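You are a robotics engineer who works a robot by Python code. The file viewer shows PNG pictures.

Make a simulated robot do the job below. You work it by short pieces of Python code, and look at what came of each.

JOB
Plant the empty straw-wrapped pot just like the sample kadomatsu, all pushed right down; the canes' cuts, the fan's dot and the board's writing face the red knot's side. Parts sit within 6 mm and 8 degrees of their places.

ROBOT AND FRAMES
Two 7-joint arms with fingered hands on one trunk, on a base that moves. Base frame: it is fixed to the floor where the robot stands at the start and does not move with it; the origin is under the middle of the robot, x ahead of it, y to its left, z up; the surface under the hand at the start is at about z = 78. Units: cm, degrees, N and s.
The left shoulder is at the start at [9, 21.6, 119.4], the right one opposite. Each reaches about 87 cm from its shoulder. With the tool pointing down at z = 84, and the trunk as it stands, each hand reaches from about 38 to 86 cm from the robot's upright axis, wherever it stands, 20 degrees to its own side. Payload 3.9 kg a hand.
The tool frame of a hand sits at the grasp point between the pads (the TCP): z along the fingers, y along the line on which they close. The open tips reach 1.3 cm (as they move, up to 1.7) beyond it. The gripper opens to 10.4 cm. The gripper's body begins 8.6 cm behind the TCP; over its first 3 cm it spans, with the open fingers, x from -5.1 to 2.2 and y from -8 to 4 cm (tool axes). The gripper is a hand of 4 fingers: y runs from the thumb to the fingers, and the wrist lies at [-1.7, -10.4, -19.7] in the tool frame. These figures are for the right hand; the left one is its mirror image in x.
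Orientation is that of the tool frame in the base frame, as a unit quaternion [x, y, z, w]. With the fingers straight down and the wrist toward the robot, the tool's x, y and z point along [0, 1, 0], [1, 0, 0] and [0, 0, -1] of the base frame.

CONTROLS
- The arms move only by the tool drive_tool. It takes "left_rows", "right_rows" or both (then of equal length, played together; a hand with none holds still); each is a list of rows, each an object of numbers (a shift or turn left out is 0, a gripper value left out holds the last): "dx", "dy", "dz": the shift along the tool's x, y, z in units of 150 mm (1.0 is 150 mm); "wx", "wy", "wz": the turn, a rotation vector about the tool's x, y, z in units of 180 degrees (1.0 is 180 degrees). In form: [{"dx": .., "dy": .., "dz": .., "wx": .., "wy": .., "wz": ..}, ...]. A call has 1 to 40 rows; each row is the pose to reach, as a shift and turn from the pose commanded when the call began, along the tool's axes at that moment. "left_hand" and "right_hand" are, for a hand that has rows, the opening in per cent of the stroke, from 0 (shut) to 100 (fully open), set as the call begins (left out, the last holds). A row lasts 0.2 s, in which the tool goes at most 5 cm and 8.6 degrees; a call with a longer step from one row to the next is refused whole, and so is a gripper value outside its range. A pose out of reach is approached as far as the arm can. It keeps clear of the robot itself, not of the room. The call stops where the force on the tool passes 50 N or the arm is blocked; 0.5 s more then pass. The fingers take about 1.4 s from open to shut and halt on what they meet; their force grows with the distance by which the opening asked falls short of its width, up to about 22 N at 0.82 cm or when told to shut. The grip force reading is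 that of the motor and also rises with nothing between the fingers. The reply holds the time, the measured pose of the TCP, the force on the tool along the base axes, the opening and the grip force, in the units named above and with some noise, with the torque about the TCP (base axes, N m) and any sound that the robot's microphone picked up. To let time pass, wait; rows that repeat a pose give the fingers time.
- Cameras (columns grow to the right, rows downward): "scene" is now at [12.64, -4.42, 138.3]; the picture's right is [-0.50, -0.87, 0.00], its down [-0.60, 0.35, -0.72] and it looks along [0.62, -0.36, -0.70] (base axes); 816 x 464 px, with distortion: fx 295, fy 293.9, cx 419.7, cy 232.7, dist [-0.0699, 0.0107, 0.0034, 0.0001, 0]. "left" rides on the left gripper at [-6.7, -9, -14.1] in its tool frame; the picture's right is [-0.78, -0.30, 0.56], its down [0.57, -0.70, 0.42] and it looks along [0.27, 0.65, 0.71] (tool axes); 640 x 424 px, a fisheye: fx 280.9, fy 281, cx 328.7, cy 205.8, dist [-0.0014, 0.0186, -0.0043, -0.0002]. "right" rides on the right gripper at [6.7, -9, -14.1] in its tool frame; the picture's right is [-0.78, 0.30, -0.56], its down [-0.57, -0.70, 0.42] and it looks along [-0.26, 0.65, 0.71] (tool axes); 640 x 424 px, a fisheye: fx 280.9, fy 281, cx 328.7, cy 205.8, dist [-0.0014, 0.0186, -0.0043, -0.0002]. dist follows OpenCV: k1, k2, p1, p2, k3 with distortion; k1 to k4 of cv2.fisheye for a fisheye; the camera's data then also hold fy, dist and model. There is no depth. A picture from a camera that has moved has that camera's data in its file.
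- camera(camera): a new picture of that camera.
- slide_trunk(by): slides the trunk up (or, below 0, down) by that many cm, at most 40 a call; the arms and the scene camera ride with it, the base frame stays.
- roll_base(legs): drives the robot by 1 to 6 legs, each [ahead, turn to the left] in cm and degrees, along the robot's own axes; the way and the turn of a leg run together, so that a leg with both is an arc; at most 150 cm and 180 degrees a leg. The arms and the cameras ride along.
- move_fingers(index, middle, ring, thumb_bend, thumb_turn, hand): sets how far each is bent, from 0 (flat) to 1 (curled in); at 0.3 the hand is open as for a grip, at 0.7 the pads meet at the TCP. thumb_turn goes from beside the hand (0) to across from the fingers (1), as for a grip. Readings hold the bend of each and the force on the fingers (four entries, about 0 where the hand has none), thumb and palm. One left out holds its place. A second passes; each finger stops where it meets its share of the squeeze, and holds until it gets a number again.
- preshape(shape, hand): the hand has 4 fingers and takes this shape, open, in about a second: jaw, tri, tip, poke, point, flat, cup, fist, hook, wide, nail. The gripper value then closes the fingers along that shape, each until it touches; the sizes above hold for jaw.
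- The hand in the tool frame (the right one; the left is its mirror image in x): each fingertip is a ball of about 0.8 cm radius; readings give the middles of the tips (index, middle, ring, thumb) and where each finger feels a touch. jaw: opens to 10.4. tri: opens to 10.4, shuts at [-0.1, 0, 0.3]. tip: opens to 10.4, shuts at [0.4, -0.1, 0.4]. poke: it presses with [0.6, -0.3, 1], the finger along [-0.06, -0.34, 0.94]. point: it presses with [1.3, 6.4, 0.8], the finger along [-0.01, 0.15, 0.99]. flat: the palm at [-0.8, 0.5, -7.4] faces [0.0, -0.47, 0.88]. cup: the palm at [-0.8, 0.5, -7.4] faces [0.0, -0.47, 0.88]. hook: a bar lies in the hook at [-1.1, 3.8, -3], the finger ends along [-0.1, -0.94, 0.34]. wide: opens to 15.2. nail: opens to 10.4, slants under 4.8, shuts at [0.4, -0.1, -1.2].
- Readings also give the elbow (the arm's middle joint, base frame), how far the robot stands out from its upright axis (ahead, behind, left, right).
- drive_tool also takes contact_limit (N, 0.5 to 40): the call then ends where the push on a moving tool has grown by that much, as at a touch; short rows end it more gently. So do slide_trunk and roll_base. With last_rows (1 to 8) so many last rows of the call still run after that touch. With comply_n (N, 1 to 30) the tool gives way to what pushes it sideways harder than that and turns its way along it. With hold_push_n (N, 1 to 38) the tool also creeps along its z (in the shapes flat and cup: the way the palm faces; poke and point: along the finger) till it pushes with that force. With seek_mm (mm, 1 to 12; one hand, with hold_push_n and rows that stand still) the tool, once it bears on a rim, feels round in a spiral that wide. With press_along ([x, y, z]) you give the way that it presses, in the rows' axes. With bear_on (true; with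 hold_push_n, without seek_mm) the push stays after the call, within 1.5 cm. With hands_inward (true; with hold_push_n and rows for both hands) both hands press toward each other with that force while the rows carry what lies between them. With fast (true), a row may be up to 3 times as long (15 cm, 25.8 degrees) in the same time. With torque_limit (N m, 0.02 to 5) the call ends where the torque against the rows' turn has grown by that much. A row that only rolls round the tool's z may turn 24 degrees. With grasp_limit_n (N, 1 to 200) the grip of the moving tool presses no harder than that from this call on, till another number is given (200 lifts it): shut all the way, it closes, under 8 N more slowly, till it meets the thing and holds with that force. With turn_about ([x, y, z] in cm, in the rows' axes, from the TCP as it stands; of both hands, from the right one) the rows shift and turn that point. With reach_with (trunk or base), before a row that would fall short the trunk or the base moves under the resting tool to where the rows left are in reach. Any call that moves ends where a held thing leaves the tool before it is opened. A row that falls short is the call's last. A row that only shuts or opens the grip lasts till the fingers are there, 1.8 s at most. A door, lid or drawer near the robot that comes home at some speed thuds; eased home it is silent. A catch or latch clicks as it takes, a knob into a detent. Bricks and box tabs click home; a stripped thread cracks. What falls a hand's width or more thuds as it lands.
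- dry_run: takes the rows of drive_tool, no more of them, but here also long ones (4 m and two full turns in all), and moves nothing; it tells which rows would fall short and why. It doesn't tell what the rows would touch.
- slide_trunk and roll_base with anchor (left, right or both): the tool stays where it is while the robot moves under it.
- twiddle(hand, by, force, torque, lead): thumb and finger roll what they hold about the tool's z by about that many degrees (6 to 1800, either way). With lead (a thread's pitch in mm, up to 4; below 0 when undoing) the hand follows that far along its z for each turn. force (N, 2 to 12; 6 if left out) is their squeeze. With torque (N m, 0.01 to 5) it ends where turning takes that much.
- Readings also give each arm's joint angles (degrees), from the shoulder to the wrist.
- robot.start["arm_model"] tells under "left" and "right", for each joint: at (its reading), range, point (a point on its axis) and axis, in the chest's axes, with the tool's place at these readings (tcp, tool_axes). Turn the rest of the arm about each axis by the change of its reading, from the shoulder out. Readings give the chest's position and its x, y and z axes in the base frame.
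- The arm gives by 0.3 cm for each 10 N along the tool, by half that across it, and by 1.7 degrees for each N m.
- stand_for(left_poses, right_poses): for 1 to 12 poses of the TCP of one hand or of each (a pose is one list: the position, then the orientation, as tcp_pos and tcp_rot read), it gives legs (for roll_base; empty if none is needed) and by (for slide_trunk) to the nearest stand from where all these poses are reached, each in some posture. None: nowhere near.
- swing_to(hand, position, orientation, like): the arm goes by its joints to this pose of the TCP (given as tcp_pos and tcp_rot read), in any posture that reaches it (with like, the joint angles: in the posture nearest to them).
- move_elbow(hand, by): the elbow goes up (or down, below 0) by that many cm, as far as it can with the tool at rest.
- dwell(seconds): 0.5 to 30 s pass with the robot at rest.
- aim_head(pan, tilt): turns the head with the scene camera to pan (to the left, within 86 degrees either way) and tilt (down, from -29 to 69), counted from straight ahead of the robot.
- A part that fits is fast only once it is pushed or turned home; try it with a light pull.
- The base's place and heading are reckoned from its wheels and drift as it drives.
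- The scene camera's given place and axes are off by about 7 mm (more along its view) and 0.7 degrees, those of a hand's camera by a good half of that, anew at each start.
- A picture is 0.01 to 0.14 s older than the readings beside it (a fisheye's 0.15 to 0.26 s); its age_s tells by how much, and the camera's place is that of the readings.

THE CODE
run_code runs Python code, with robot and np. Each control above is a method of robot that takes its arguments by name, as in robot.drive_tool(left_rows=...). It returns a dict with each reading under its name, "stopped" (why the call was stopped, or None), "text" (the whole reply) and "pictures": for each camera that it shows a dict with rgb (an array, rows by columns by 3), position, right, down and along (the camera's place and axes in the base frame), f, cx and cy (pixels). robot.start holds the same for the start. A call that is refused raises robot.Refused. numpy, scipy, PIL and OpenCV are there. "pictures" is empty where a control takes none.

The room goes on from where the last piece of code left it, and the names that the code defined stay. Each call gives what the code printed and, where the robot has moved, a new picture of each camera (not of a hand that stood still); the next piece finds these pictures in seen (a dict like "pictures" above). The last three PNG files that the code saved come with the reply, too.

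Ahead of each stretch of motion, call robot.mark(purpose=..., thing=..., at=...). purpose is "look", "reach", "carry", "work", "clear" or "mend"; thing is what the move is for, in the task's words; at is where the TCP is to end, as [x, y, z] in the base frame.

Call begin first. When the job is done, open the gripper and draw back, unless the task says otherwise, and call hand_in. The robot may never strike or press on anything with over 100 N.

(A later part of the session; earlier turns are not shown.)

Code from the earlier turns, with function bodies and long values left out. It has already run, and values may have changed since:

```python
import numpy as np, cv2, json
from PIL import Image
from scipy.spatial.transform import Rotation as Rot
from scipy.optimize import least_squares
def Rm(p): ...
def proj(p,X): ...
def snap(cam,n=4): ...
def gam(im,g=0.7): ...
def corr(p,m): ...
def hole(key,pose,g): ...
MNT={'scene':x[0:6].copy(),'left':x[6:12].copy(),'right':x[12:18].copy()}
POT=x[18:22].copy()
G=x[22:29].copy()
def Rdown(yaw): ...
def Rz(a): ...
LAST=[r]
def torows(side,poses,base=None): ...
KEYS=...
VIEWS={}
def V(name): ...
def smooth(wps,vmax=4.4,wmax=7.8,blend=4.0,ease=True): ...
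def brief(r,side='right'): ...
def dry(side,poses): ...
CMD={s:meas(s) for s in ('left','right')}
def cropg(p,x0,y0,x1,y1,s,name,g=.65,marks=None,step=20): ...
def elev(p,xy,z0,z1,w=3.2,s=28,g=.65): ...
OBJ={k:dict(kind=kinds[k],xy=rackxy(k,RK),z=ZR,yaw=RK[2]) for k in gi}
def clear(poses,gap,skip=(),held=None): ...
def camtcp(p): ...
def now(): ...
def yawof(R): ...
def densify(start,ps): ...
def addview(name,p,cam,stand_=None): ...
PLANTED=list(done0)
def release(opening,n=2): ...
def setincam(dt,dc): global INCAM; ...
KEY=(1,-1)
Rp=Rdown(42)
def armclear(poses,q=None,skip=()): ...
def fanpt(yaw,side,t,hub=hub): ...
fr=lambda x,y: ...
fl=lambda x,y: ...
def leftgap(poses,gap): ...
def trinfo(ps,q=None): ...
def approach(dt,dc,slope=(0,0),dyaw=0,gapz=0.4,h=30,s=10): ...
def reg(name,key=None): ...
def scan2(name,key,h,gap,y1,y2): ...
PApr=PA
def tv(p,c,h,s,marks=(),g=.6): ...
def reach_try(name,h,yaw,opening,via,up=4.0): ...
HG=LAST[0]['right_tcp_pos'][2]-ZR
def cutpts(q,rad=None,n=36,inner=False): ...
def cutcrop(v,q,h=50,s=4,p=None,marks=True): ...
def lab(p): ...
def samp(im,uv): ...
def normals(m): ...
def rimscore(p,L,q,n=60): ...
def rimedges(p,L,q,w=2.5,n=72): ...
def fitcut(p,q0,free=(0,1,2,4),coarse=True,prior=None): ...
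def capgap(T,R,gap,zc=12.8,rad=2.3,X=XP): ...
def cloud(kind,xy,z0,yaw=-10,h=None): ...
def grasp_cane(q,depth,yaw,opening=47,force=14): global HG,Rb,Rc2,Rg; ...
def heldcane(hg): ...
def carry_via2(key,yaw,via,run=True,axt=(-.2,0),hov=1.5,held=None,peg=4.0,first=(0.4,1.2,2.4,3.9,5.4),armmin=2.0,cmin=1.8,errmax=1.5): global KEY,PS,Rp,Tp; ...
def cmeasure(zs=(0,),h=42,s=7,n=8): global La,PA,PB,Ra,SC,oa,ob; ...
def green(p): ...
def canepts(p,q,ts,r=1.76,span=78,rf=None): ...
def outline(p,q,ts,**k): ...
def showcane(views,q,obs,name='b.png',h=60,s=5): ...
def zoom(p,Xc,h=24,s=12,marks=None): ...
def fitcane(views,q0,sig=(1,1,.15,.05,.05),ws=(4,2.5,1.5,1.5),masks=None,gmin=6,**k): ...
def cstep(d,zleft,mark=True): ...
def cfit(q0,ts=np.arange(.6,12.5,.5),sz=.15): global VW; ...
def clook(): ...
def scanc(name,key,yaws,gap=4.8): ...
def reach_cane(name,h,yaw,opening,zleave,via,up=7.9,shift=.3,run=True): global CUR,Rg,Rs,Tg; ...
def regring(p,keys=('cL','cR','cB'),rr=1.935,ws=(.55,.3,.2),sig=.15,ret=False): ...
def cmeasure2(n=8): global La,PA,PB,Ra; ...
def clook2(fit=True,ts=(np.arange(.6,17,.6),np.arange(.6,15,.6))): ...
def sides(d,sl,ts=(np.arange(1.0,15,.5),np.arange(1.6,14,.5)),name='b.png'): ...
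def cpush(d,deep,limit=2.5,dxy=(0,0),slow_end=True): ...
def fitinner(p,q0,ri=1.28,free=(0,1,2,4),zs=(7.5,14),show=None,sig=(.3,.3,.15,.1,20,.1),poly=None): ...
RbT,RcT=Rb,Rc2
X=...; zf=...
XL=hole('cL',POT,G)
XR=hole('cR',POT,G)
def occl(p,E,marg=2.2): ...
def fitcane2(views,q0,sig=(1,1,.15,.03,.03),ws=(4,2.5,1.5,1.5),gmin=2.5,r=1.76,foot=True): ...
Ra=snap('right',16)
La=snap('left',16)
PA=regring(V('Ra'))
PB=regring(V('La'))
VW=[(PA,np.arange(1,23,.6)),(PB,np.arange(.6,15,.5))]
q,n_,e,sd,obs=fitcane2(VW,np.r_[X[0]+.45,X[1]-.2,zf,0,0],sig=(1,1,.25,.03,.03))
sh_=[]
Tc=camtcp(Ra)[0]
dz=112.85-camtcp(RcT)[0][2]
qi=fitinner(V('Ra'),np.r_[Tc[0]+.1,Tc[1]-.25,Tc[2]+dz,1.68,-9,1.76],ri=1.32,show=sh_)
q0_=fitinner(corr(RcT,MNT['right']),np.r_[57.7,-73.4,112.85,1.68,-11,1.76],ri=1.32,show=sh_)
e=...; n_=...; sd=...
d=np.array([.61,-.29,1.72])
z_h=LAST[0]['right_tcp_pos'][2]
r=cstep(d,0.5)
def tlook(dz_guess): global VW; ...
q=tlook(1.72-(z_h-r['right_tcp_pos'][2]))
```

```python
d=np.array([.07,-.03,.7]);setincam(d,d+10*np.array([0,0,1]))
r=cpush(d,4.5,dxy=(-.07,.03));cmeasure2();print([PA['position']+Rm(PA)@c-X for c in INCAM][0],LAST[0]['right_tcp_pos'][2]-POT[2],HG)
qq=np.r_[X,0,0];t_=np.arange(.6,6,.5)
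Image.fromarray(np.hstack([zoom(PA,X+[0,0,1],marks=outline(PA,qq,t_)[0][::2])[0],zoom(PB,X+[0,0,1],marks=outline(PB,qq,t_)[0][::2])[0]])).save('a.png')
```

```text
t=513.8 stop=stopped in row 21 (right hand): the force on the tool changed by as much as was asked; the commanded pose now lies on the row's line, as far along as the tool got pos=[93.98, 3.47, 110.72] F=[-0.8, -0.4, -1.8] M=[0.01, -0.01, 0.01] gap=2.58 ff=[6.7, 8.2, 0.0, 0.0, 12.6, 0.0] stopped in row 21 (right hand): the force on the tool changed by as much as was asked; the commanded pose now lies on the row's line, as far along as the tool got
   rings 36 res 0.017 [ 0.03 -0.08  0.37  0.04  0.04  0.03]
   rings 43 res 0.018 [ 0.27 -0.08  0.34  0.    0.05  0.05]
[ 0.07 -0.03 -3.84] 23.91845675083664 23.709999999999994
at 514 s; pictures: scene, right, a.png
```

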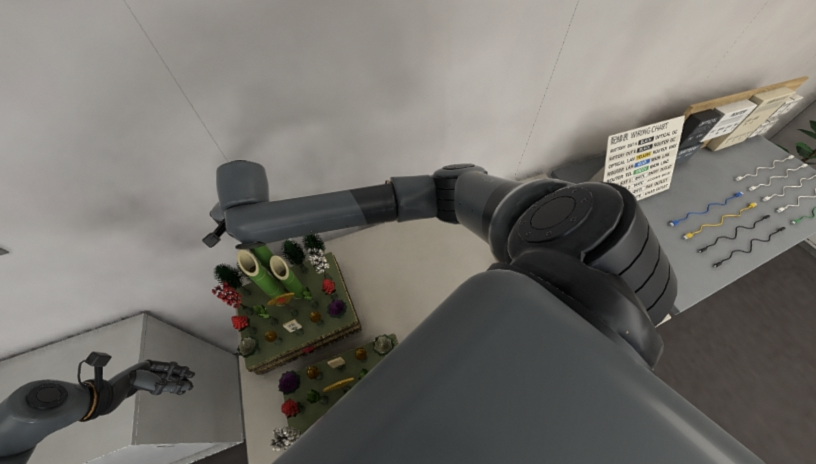

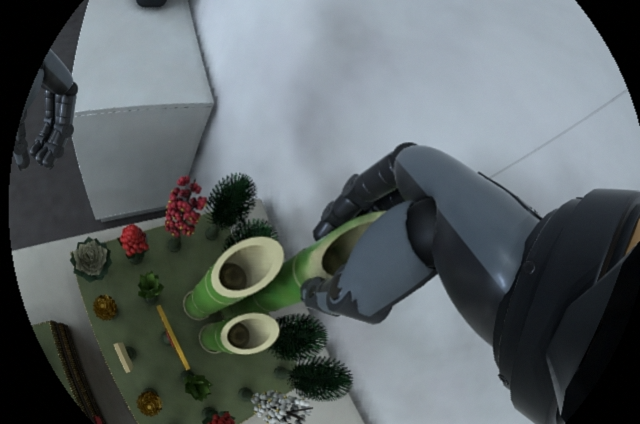

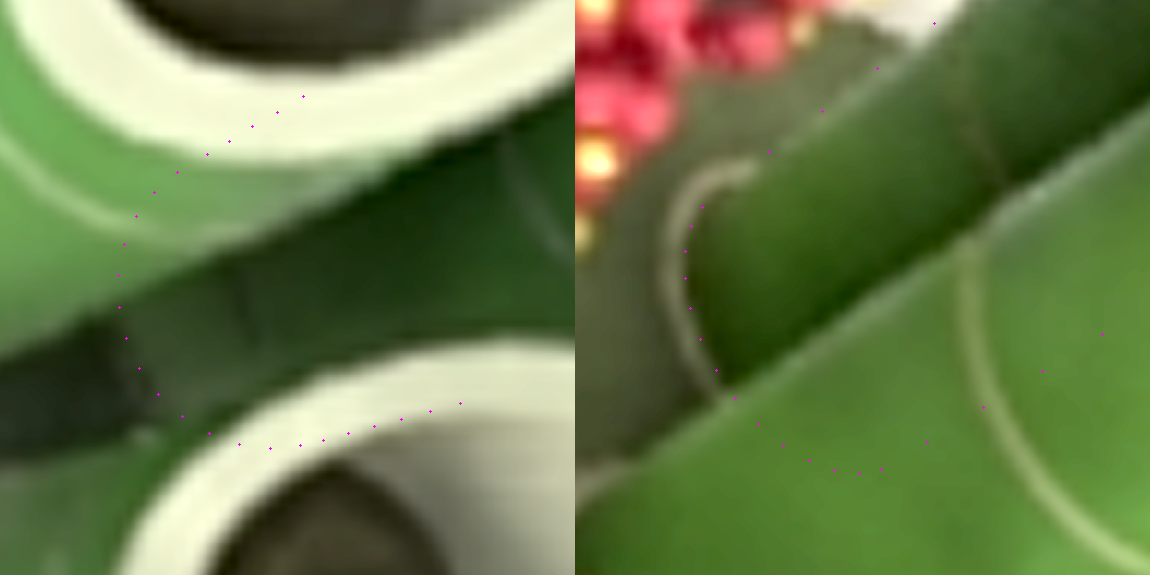

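```python
sh_=[];Tc=camtcp(Ra)[0]
qi=fitinner(V('Ra'),np.r_[Tc[0]+.1,Tc[1]-.3,Tc[2]+5.85,1.68,-9,1.76],ri=1.32,show=sh_,sig=(.3,.3,.03,.1,20,.1));print(qi,yawof(now()[1]))
La0=La;PB0=PB
if abs(qi[0][4]-1+8.8)<5:
    release(46,n=2);cmeasure2(12);addview('RsetT',Ra,'right',1);PAsetT=PA
    qi=fitinner(PA,np.r_[X[0],X[1],X[2]+29.6,1.68,-9,1.76],ri=1.32,show=sh_,sig=(.3,.3,.1,.1,20,.1));print(qi[0]-np.r_[X,0,0,0],qi[1:])
    Image.fromarray(np.hstack([elev(PB0,X[:2],X[2]-1,X[2]+17,w=3,s=50),elev(PB0 | {'rgb':La['rgb']},X[:2],X[2]-1,X[2]+17,w=3,s=50)])).save('b.png')
    qm_,n_,e,sd=fitcut(PA,[XL[0],XL[1],XL[2]+23.35,1.68,-8,1.76]);print('middle',qm_-np.r_[XL,0,0,0],n_,e,sd)
    qs_,n_,e,sd=fitcut(PA,[XR[0],XR[1],XR[2]+17.4,1.68,-10,1.76]);print('short',qs_-np.r_[XR,0,0,0],n_,e,sd)
    cropg(Ra,170,220,320,370,6,'c.png',marks=proj(PA,np.vstack([cutpts(qm_),cutpts(qs_)])))
Image.fromarray(np.hstack(sh_)).save('a.png')
```

```text
(array([ 93.95,   2.96, 116.83,   1.68,  -6.81,   1.76]), 32, 21, 0.13, array([0.05, 0.01, 0.07, 1.34])) 26.792171001494722
open 4.75 [-0.3, -0.4, 0.8]
   rings 41 res 0.021 [ 0.04 -0.11  0.33  0.02  0.08  0.09]
   rings 42 res 0.021 [ 0.36 -0.09  0.43  0.08  0.02  0.08]
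[ 0.07  0.04 29.75  1.68 -6.84  1.76] (39, 18, 0.15, array([0.06, 0.01, 0.08, 1.02]))
middle [ 0.04 -0.13 23.65  1.68 -7.64  1.76] 72 0.18 [0.02 0.01 0.03 0.64]
short [  0.05   0.08  17.77   1.68 -12.58   1.76] 72 0.16 [0.02 0.01 0.06 0.99]
at 515 s; pictures: scene, right, b.png, c.png, a.png
```

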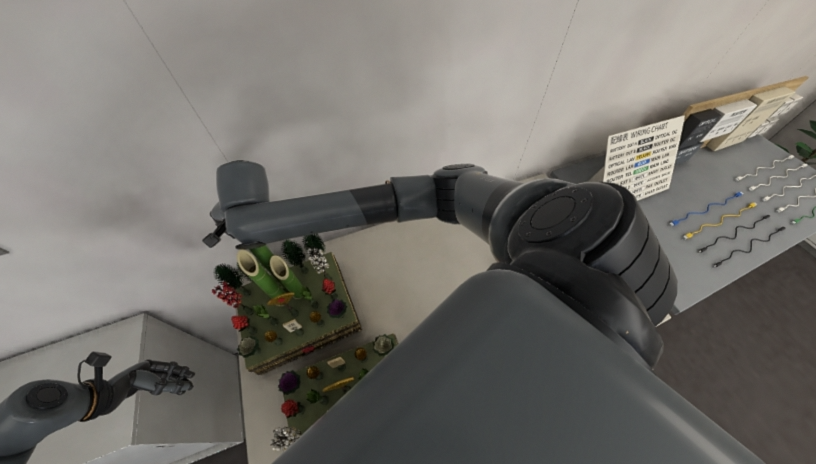

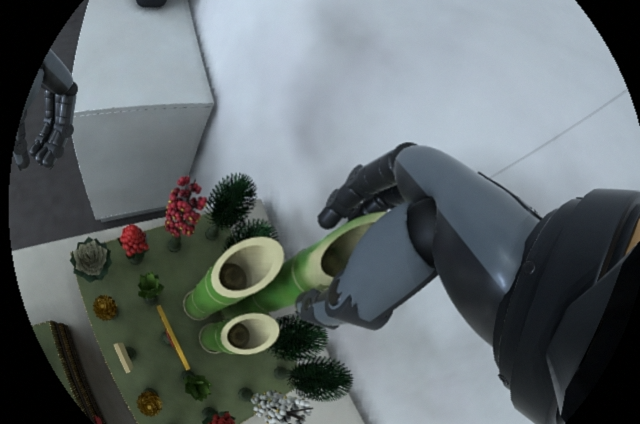

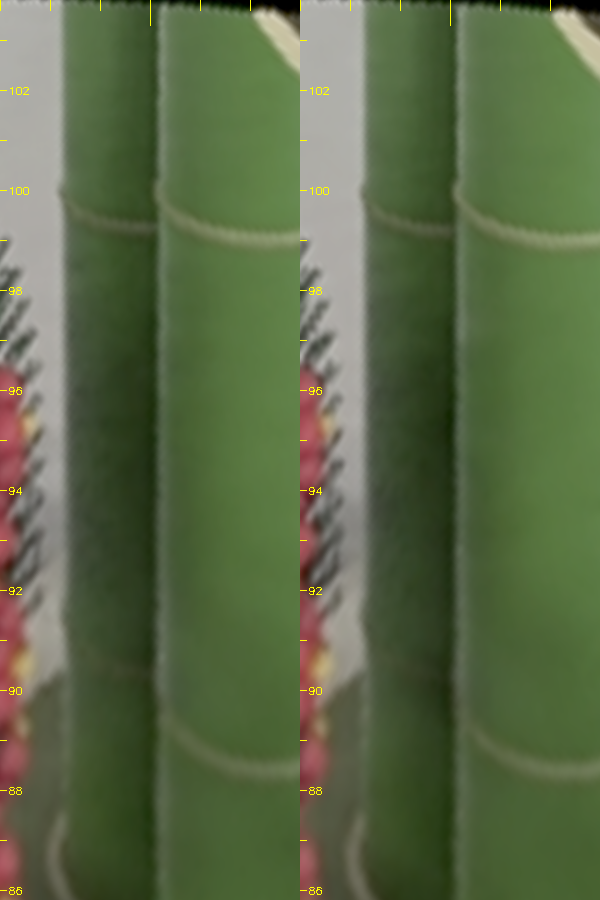

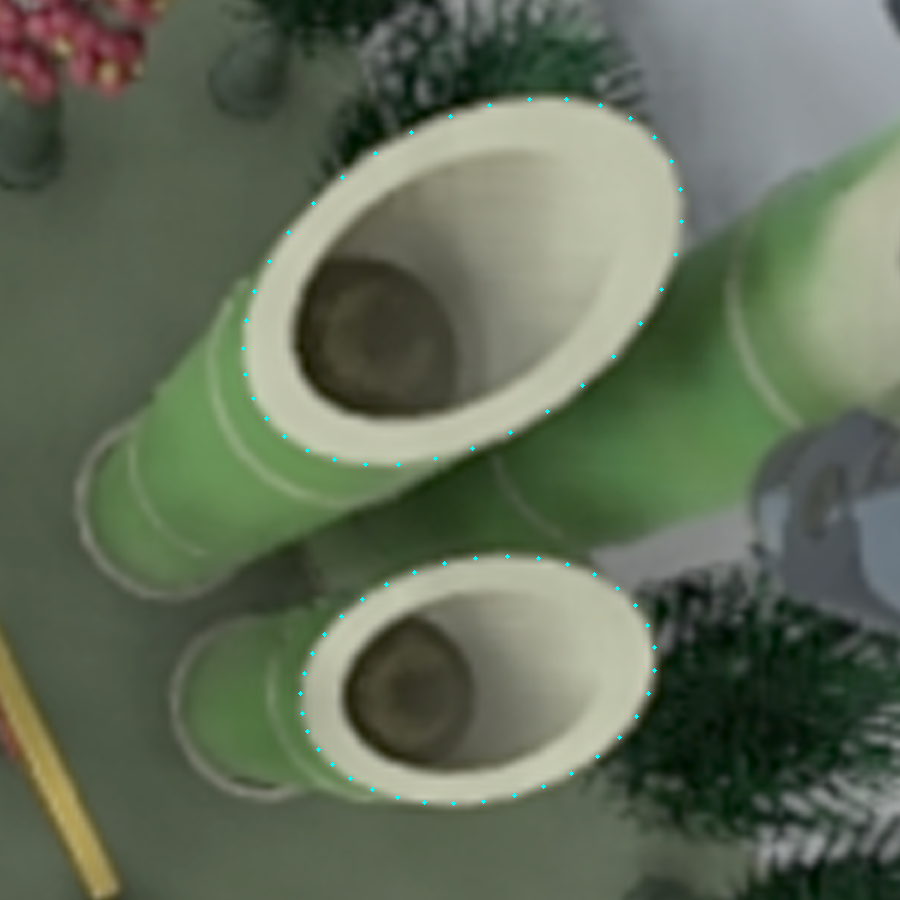

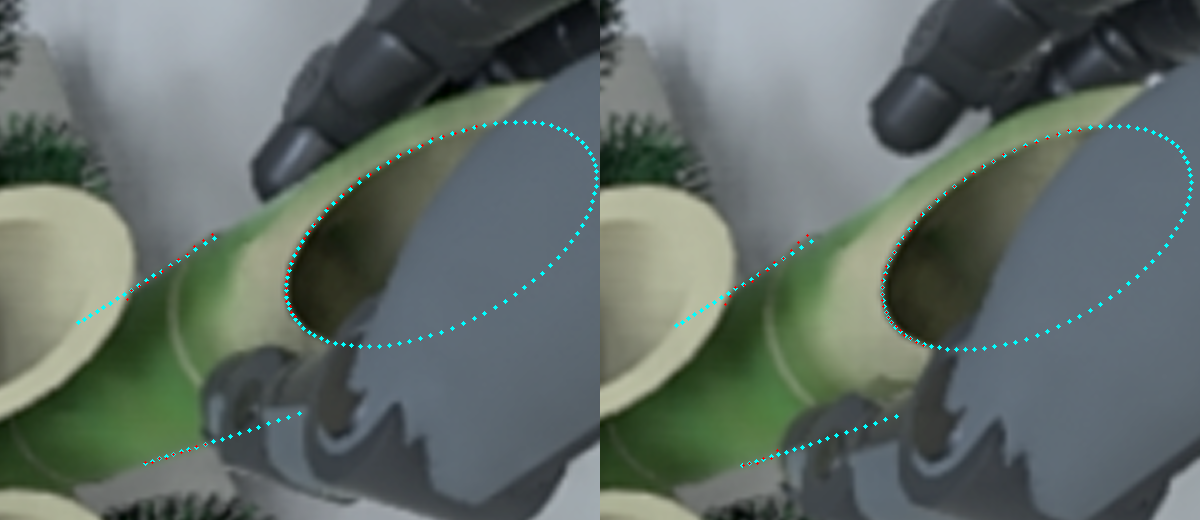

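```python
a=np.linspace(0,2*np.pi,30,endpoint=False);ci=np.c_[np.cos(a),np.sin(a),0*a];ims=[]
cen=(XL+XR+X)/3
for dep in (3.5,3.8,4.1,4.4):
    mk=np.vstack([hole(k,POT,G)[:2]+1.82*ci[:,:2] for k in ('cL','cR','cB')])
    im=tv(PApr,cen-[0,0,dep],5.5,34,mk,g=.42);cv2.putText(im,str(dep),(4,14),0,.5,(255,255,0),1);ims.append(im)
Image.fromarray(np.vstack([np.hstack(ims[:2]),np.hstack(ims[2:])])).resize((1122,1122),Image.BICUBIC).save('a.png')
ims=[]
for v in VIEWS:
    p=V(v)
    c=(np.r_[OBJ['scL']['xy'],POT[2]+12]-p['position']);dist=np.linalg.norm(c);uv=proj(p,[np.r_[OBJ['scL']['xy'],POT[2]+z] for z in (2,20)])
    if c@p['along']>0 and (uv[:,0]>10).all() and (uv[:,0]<p['rgb'].shape[1]-10).all() and (uv[:,1]>5).all() and (uv[:,1]<p['rgb'].shape[0]-5).all(): print(v,round(dist),(-c).round())
```

```text
S1 58 [-42.  -4.  40.]
L1 30 [-0. -7. 29.]
S2 57 [-43.   0.  37.]
S3 79 [-44.  -5.  65.]
L3 56 [-0. -7. 55.]
R3 66 [-22. -38.  49.]
S4 67 [-18.  -3.  65.]
S7 67 [-18.  -3.  65.]
S8 66 [-10.  -7.  65.]
Sc1 66 [-10.  -7.  65.]
at 515 s; pictures: a.png
```

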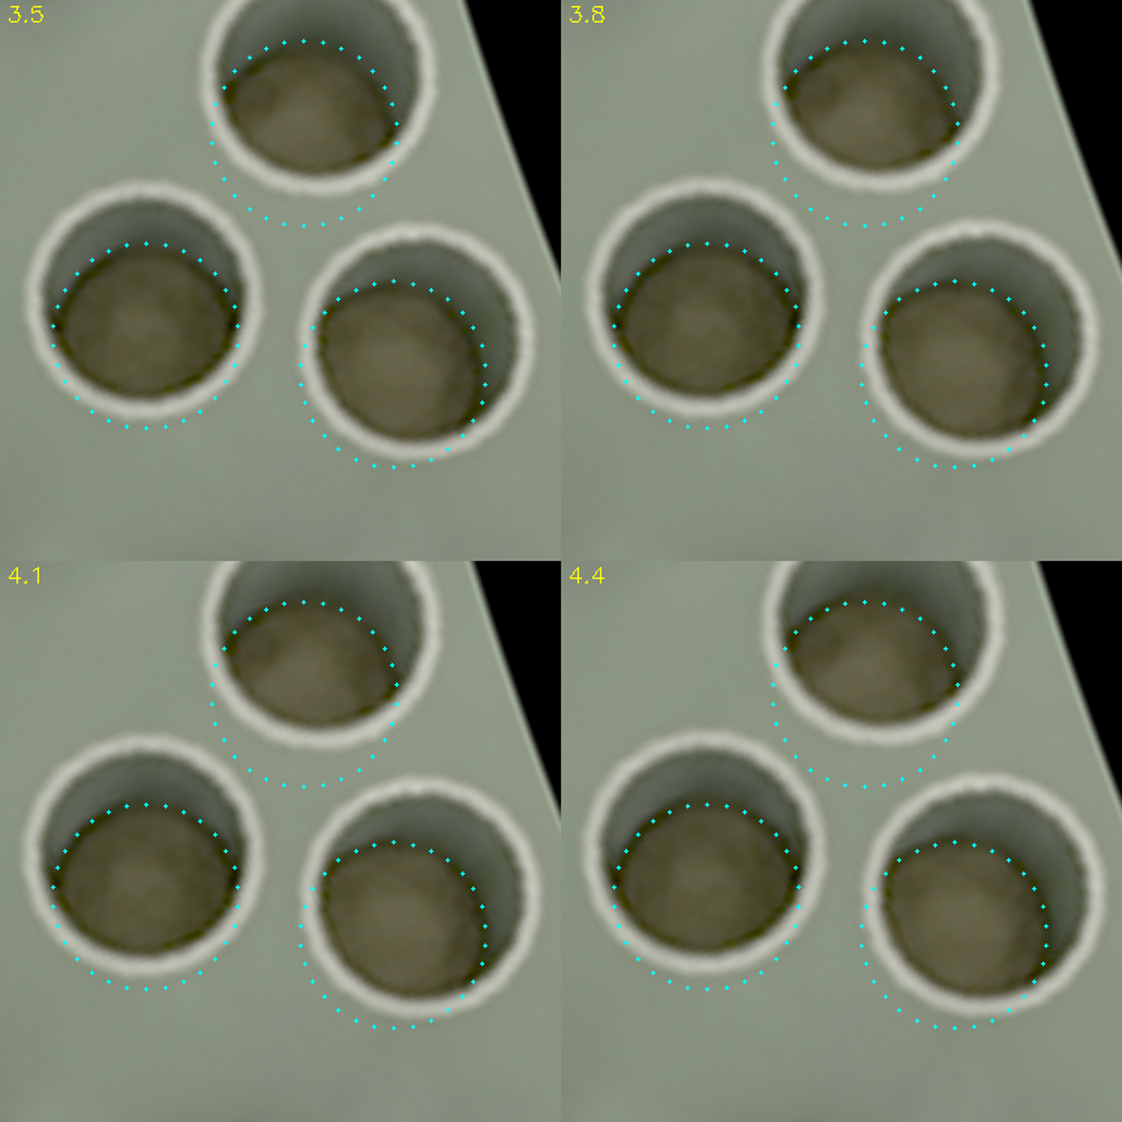

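```python
a=np.linspace(0,2*np.pi,10,endpoint=False);ci=np.c_[np.cos(a),np.sin(a),0*a]
mk=np.vstack([hole(k,POT,G)+.95*ci for k in KEYS if not isinstance(k,str)]);print(len(PLANTED),len(KEYS),set(KEYS)-set(PLANTED))
cropg(La,370,0,640,270,4.5,'a.png',marks=proj(PB,mk))
cropg(Ra,60,165,370,424,4,'b.png',marks=proj(PA,mk))
p=V('S1');c=proj(p,[np.r_[OBJ['s(1, 0)']['xy'],POT[2]+8]])[0];cropg(p,c[0]-130,c[1]-100,c[0]+130,c[1]+90,4.5,'c.png')
```

```text
19 19 set()
at 515 s; pictures: a.png, b.png, c.png
```

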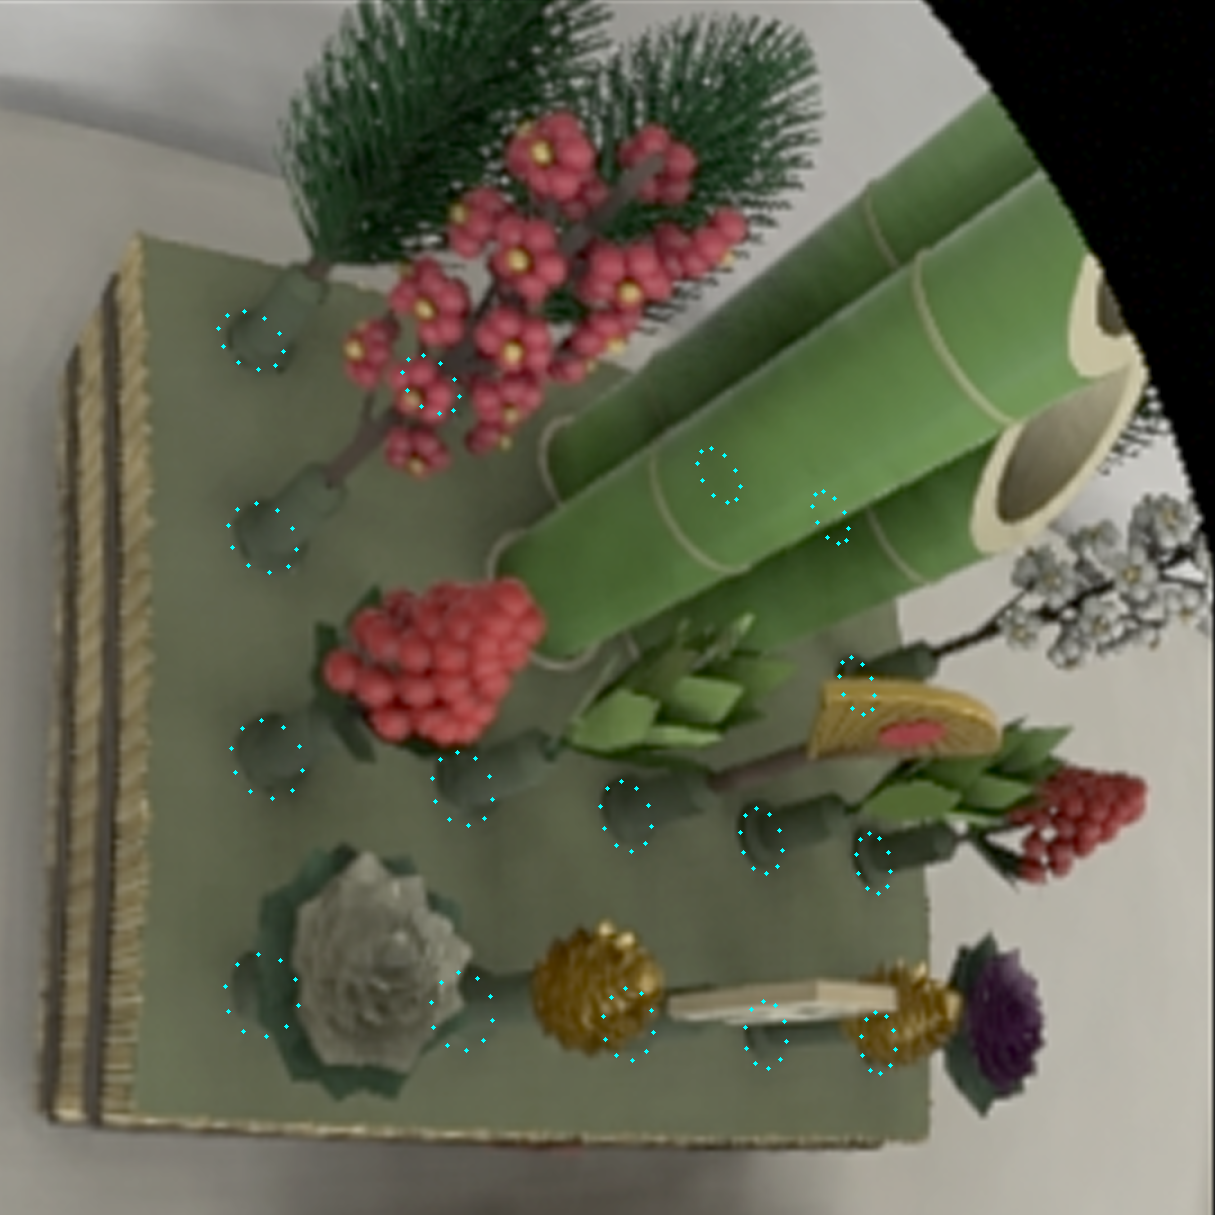

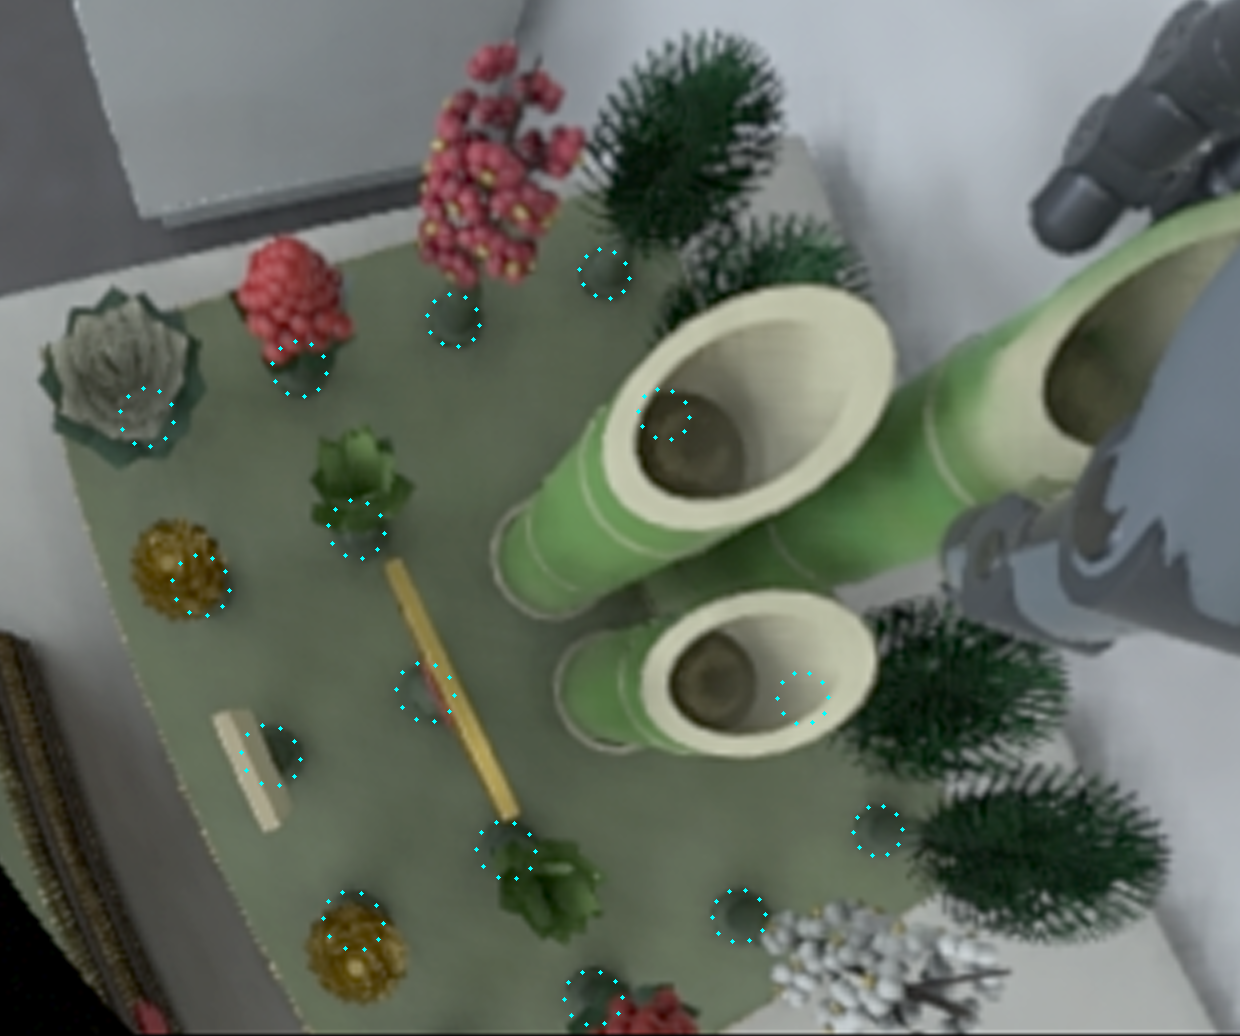

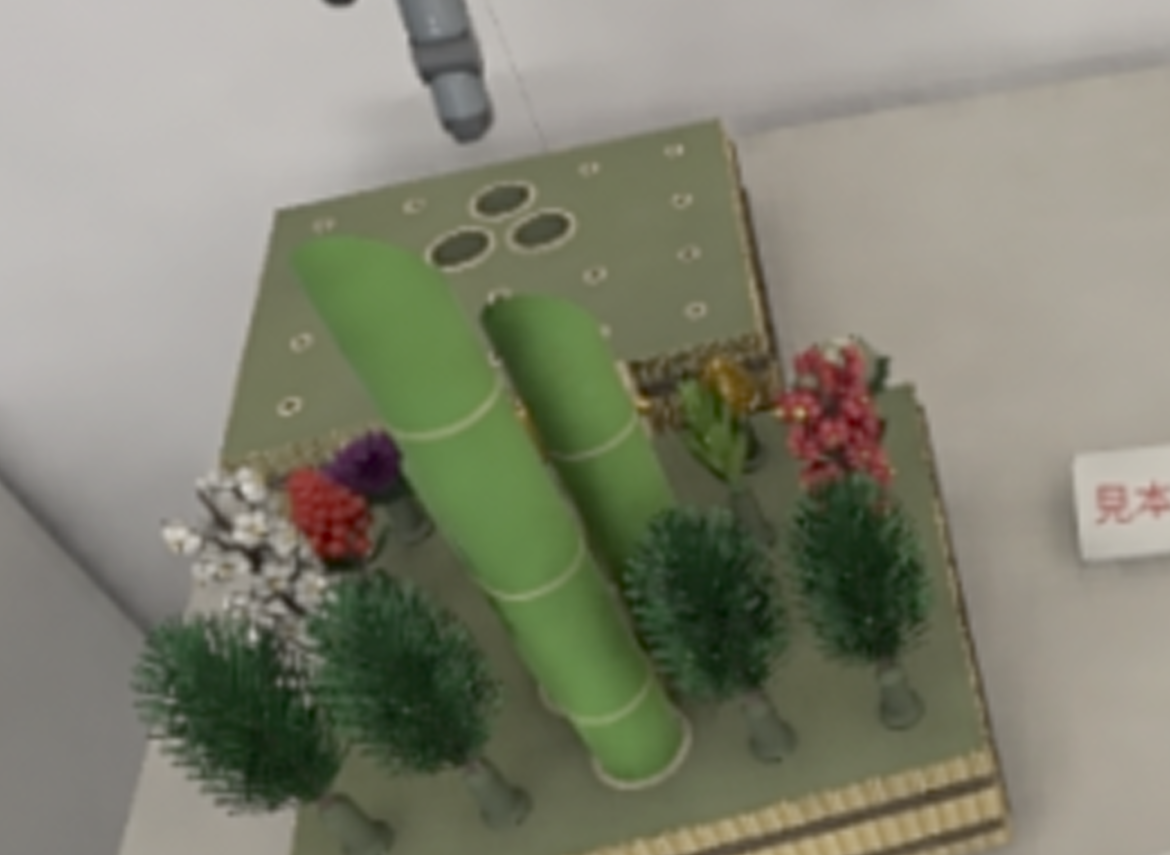

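```python
T,R=now();CMD['right']=(T,R)
f=[(T+[0,0,z],R) for z in (0.6,1.8)]
pr=f+smooth([f[-1],(np.r_[T[:2],122.5],R),(np.array([80,-20,122.5]),Rdown(48))],4.0,7,3)
print(len(pr),dry('right',pr),clear(densify((T,R),pr),8.0,('caneT',)),clear(densify((T,R),pr)[12:],8.0,()),armclear(pr)[0])
r=LAST[0];Tl=np.array(r['left_tcp_pos']);Rl=Rot.from_quat(r['left_tcp_rot']).as_matrix();CMD['left']=(Tl,Rl)
n=len(pr);u=(1-np.cos(np.pi*np.arange(1,n+1)/n))/2;pl=[(Tl+s*np.array([-7,5,13.]),Rl) for s in u];dl=dry('left',pl);print(dl)
if 'every row' in dl and 'every row' in dry('right',pr) and clear(densify((T,R),pr),8.0,('caneT',))[0]>1.2:
    robot.mark(purpose='clear',thing='finished kadomatsu',at=[80.,-20.,122.5])
    r=robot.drive_tool(right_rows=torows('right',pr),left_rows=torows('left',pl),right_hand=76,left_hand=76);LAST[0]=r;print(brief(r),brief(r,'left'),r.get('sound'))
```

```text
posture q2max 77 q6max -63 end [-9, 76, 6, 143, 73, -63, 11]
14 every row is in reach (3.04, 'caneM', 0, [0.0, -4.8, 0.2]) (2.49, 'caneT', 0, [-1.2, 4.8, 0.4]) (14.3, 'caneT', 0, [85.0, -3.0, 131.0])
every row is in reach
t=518.6 stop=None pos=[80.11, -19.89, 122.6] F=[-0.2, -0.7, -0.1] M=[0.03, -0.03, -0.01] gap=7.92 ff=[0.0, 0.0, 0.0, 0.0, 0.0, 0.0] t=518.6 stop=None pos=[70.72, 33.48, 109.43] F=[0.4, 0.1, -0.2] M=[0.0, -0.02, -0.01] gap=8.0 ff=[0.0, 0.0, 0.1, 0.1, 0.0, 0.0] None
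at 519 s; pictures: scene, right, left
```

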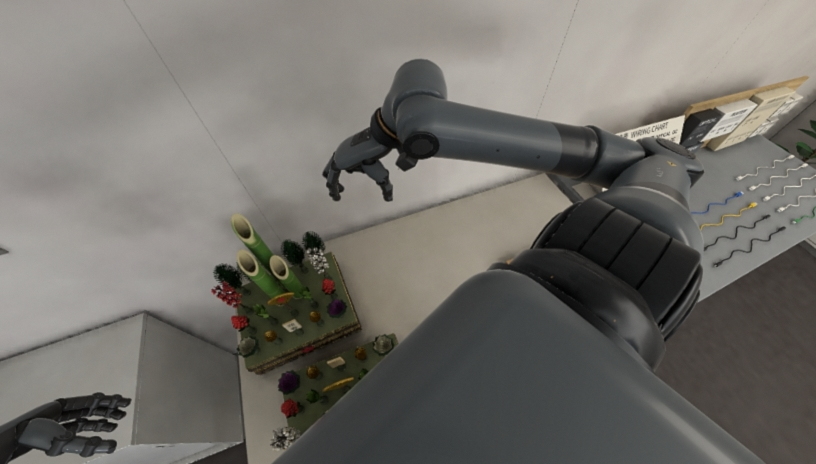

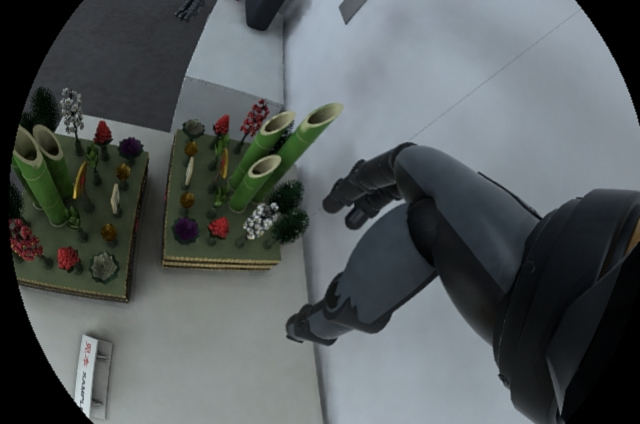

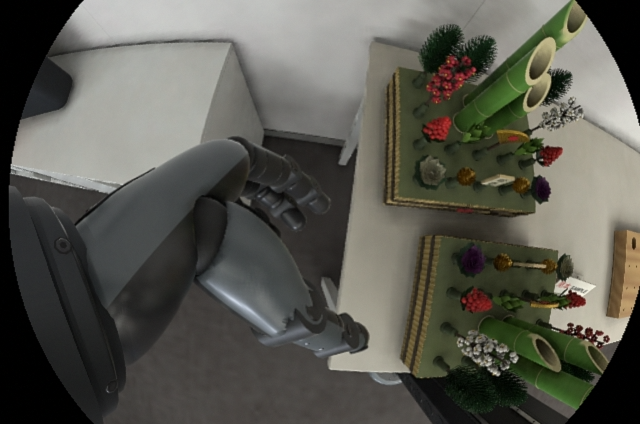

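```python
Rf=snap('right',14);Lf=snap('left',14);addview('Rf',Rf,'right',1);addview('Lf',Lf,'left',1);pr_,pl_=V('Rf'),V('Lf')
a=np.linspace(0,2*np.pi,8,endpoint=False);ci=np.c_[np.cos(a),np.sin(a),0*a]
mk=np.vstack([hole(k,POT,G)+.95*ci for k in KEYS if not isinstance(k,str)]);cuts=[]
for nm,xy,h,yw in (('tall',X[:2],29.65,-8.8),('mid',XL[:2],23.4,-8.8),('short',XR[:2],17.45,-8.8),('s tall',OBJ['scB']['xy'],29.65,169.8),('s mid',OBJ['scL']['xy'],23.4,169.8),('s short',OBJ['scR']['xy'],17.45,169.8)):
    q0=[xy[0],xy[1],POT[2]+h,1.68,yw,1.76];cuts.append(cutpts(q0,n=16))
    for vn,p in (('R',pr_),('L',pl_)):
        try:
            q,n_,e,sd=fitcut(p,q0);print(nm,vn,(q-np.array(q0))[[0,1,2,4]].round(2),n_,e)
        except Exception as ex: print(nm,vn,'no fit')
cuts=np.vstack(cuts)
cropg(Rf,5,80,355,310,3.6,'a.png',marks=proj(pr_,np.vstack([mk,cuts])));cropg(Lf,380,0,640,424,2.9,'b.png',marks=proj(pl_,np.vstack([mk,cuts])))
Sf=snap('scene',10);cropg(Sf,200,200,410,464,4.2,'c.png')
```

```text
tall R [-1.18 -0.99  0.75 -0.27] 53 0.18
tall L [ 0.51  0.05  0.68 11.04] 32 0.12
mid R [-0.37 -0.5   0.04  2.82] 62 0.24
mid L [-0.05  0.3  -0.02  0.89] 62 0.15
short R [-0.71 -0.71  0.65 -0.25] 72 0.24
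short L [ 0.03  0.2  -0.18 -4.01] 63 0.17
s tall R [-0.93 -0.08  0.64  0.  ] 0 0.0
s tall L [ 0.49 -0.68  0.76  0.  ] 0 0.0
s mid R [-0.42 -0.35  0.15 -3.88] 46 0.33
s mid L [  5.48  11.6    7.08 -18.85] 39 0.34
s short R [-0.16 -0.9   0.93 -2.7 ] 58 0.23
s short L [ 0.01  0.59  0.27 -1.36] 55 0.16
at 519 s; pictures: a.png, b.png, c.png
```

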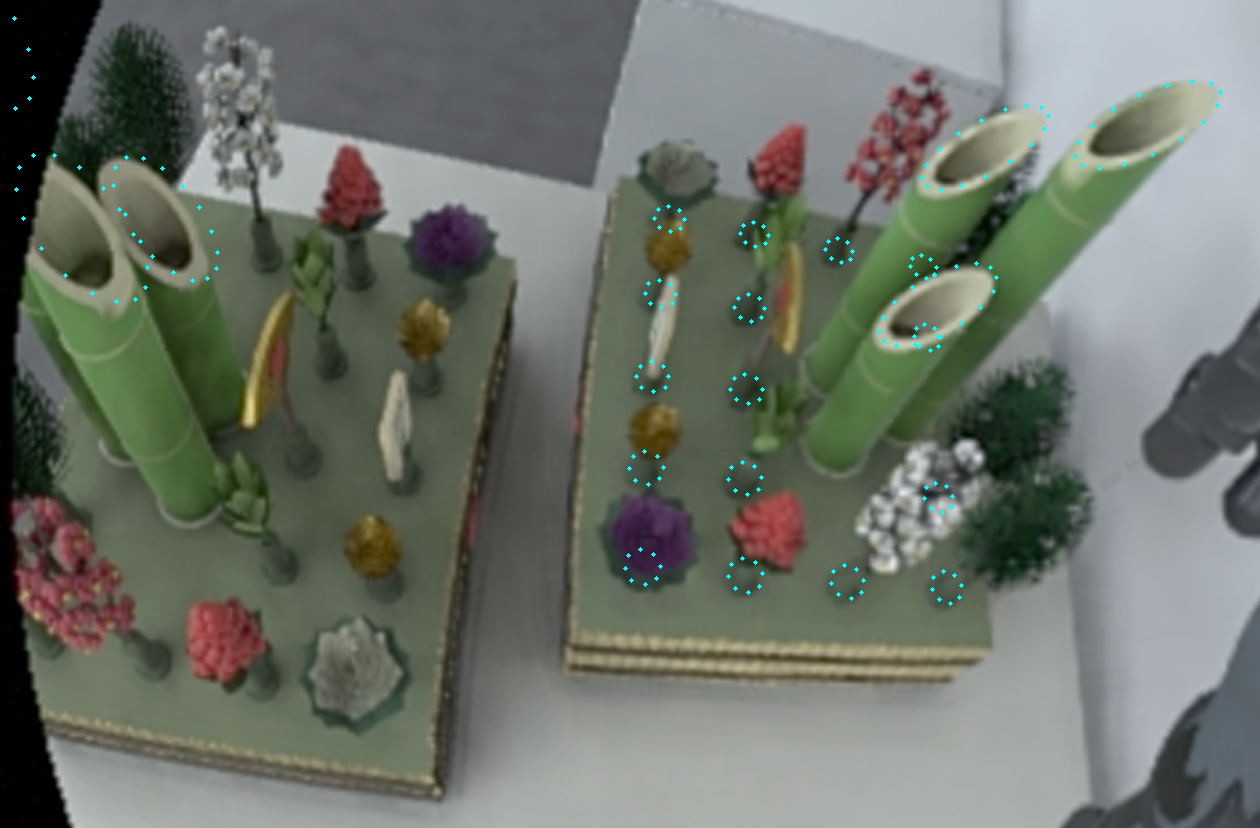

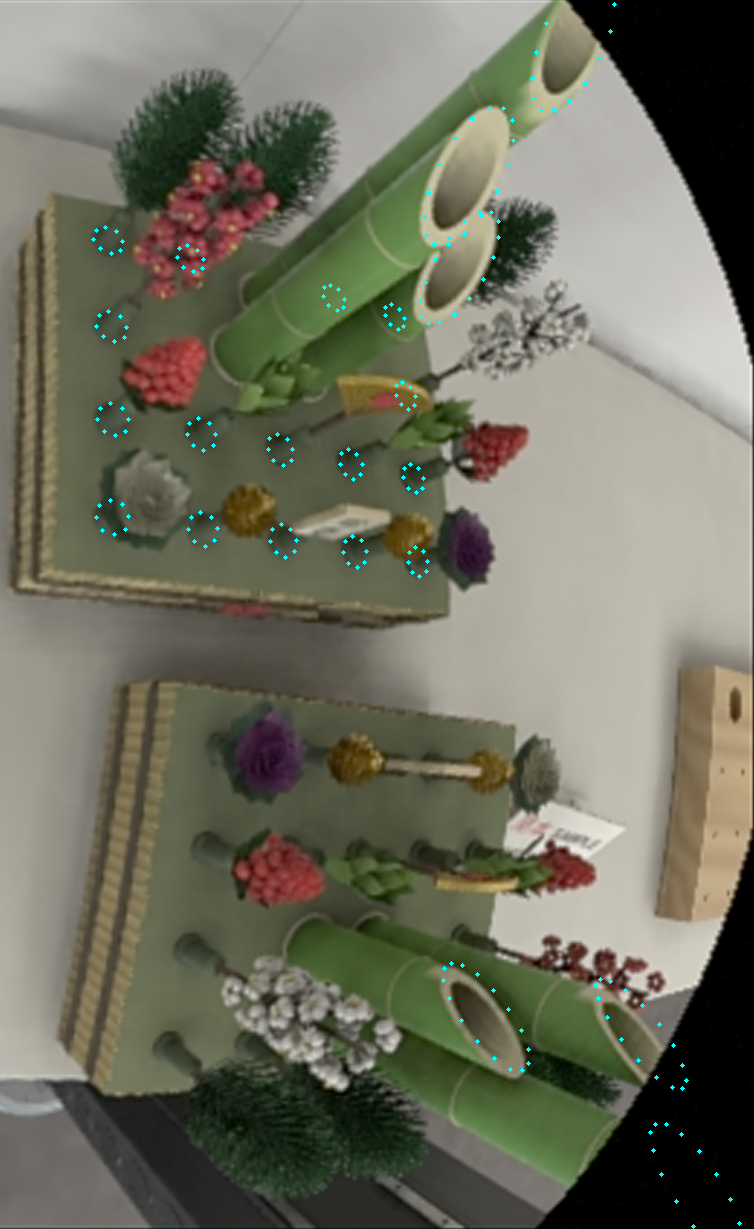

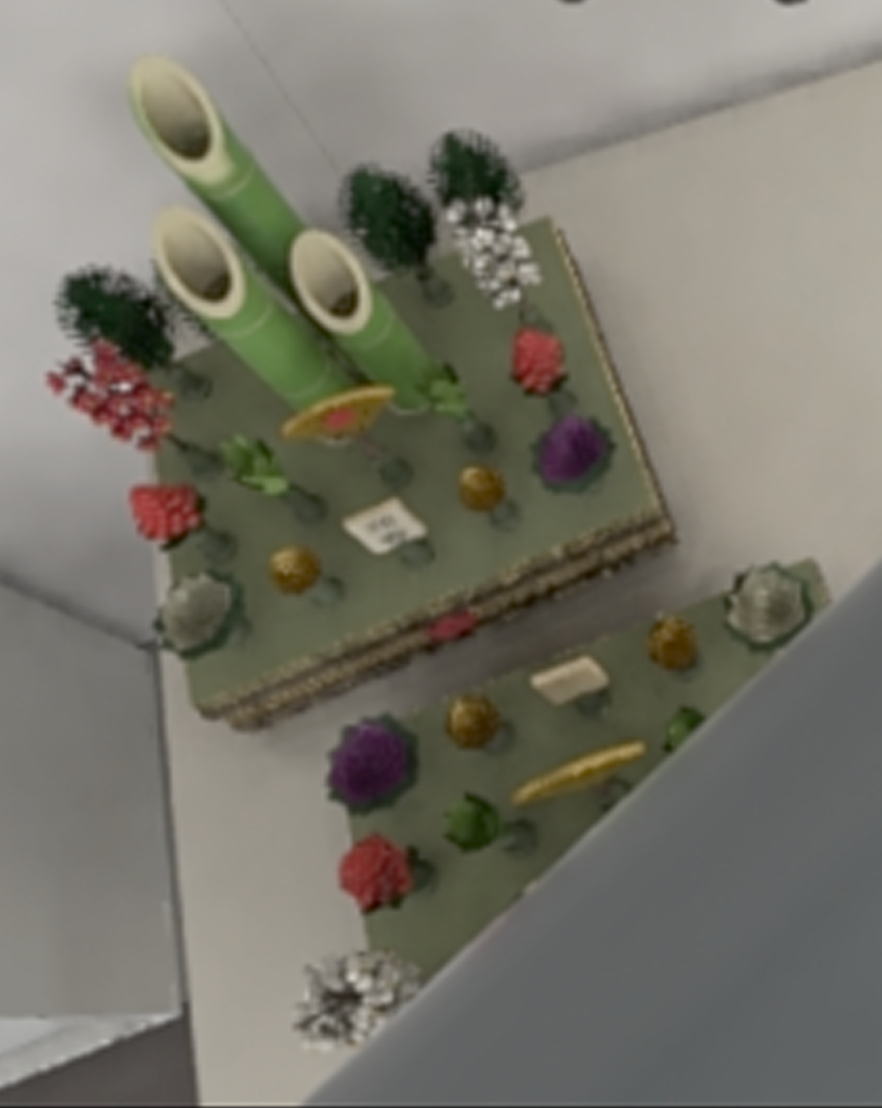

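Request:
hand_in()

```text
Handed in.
```

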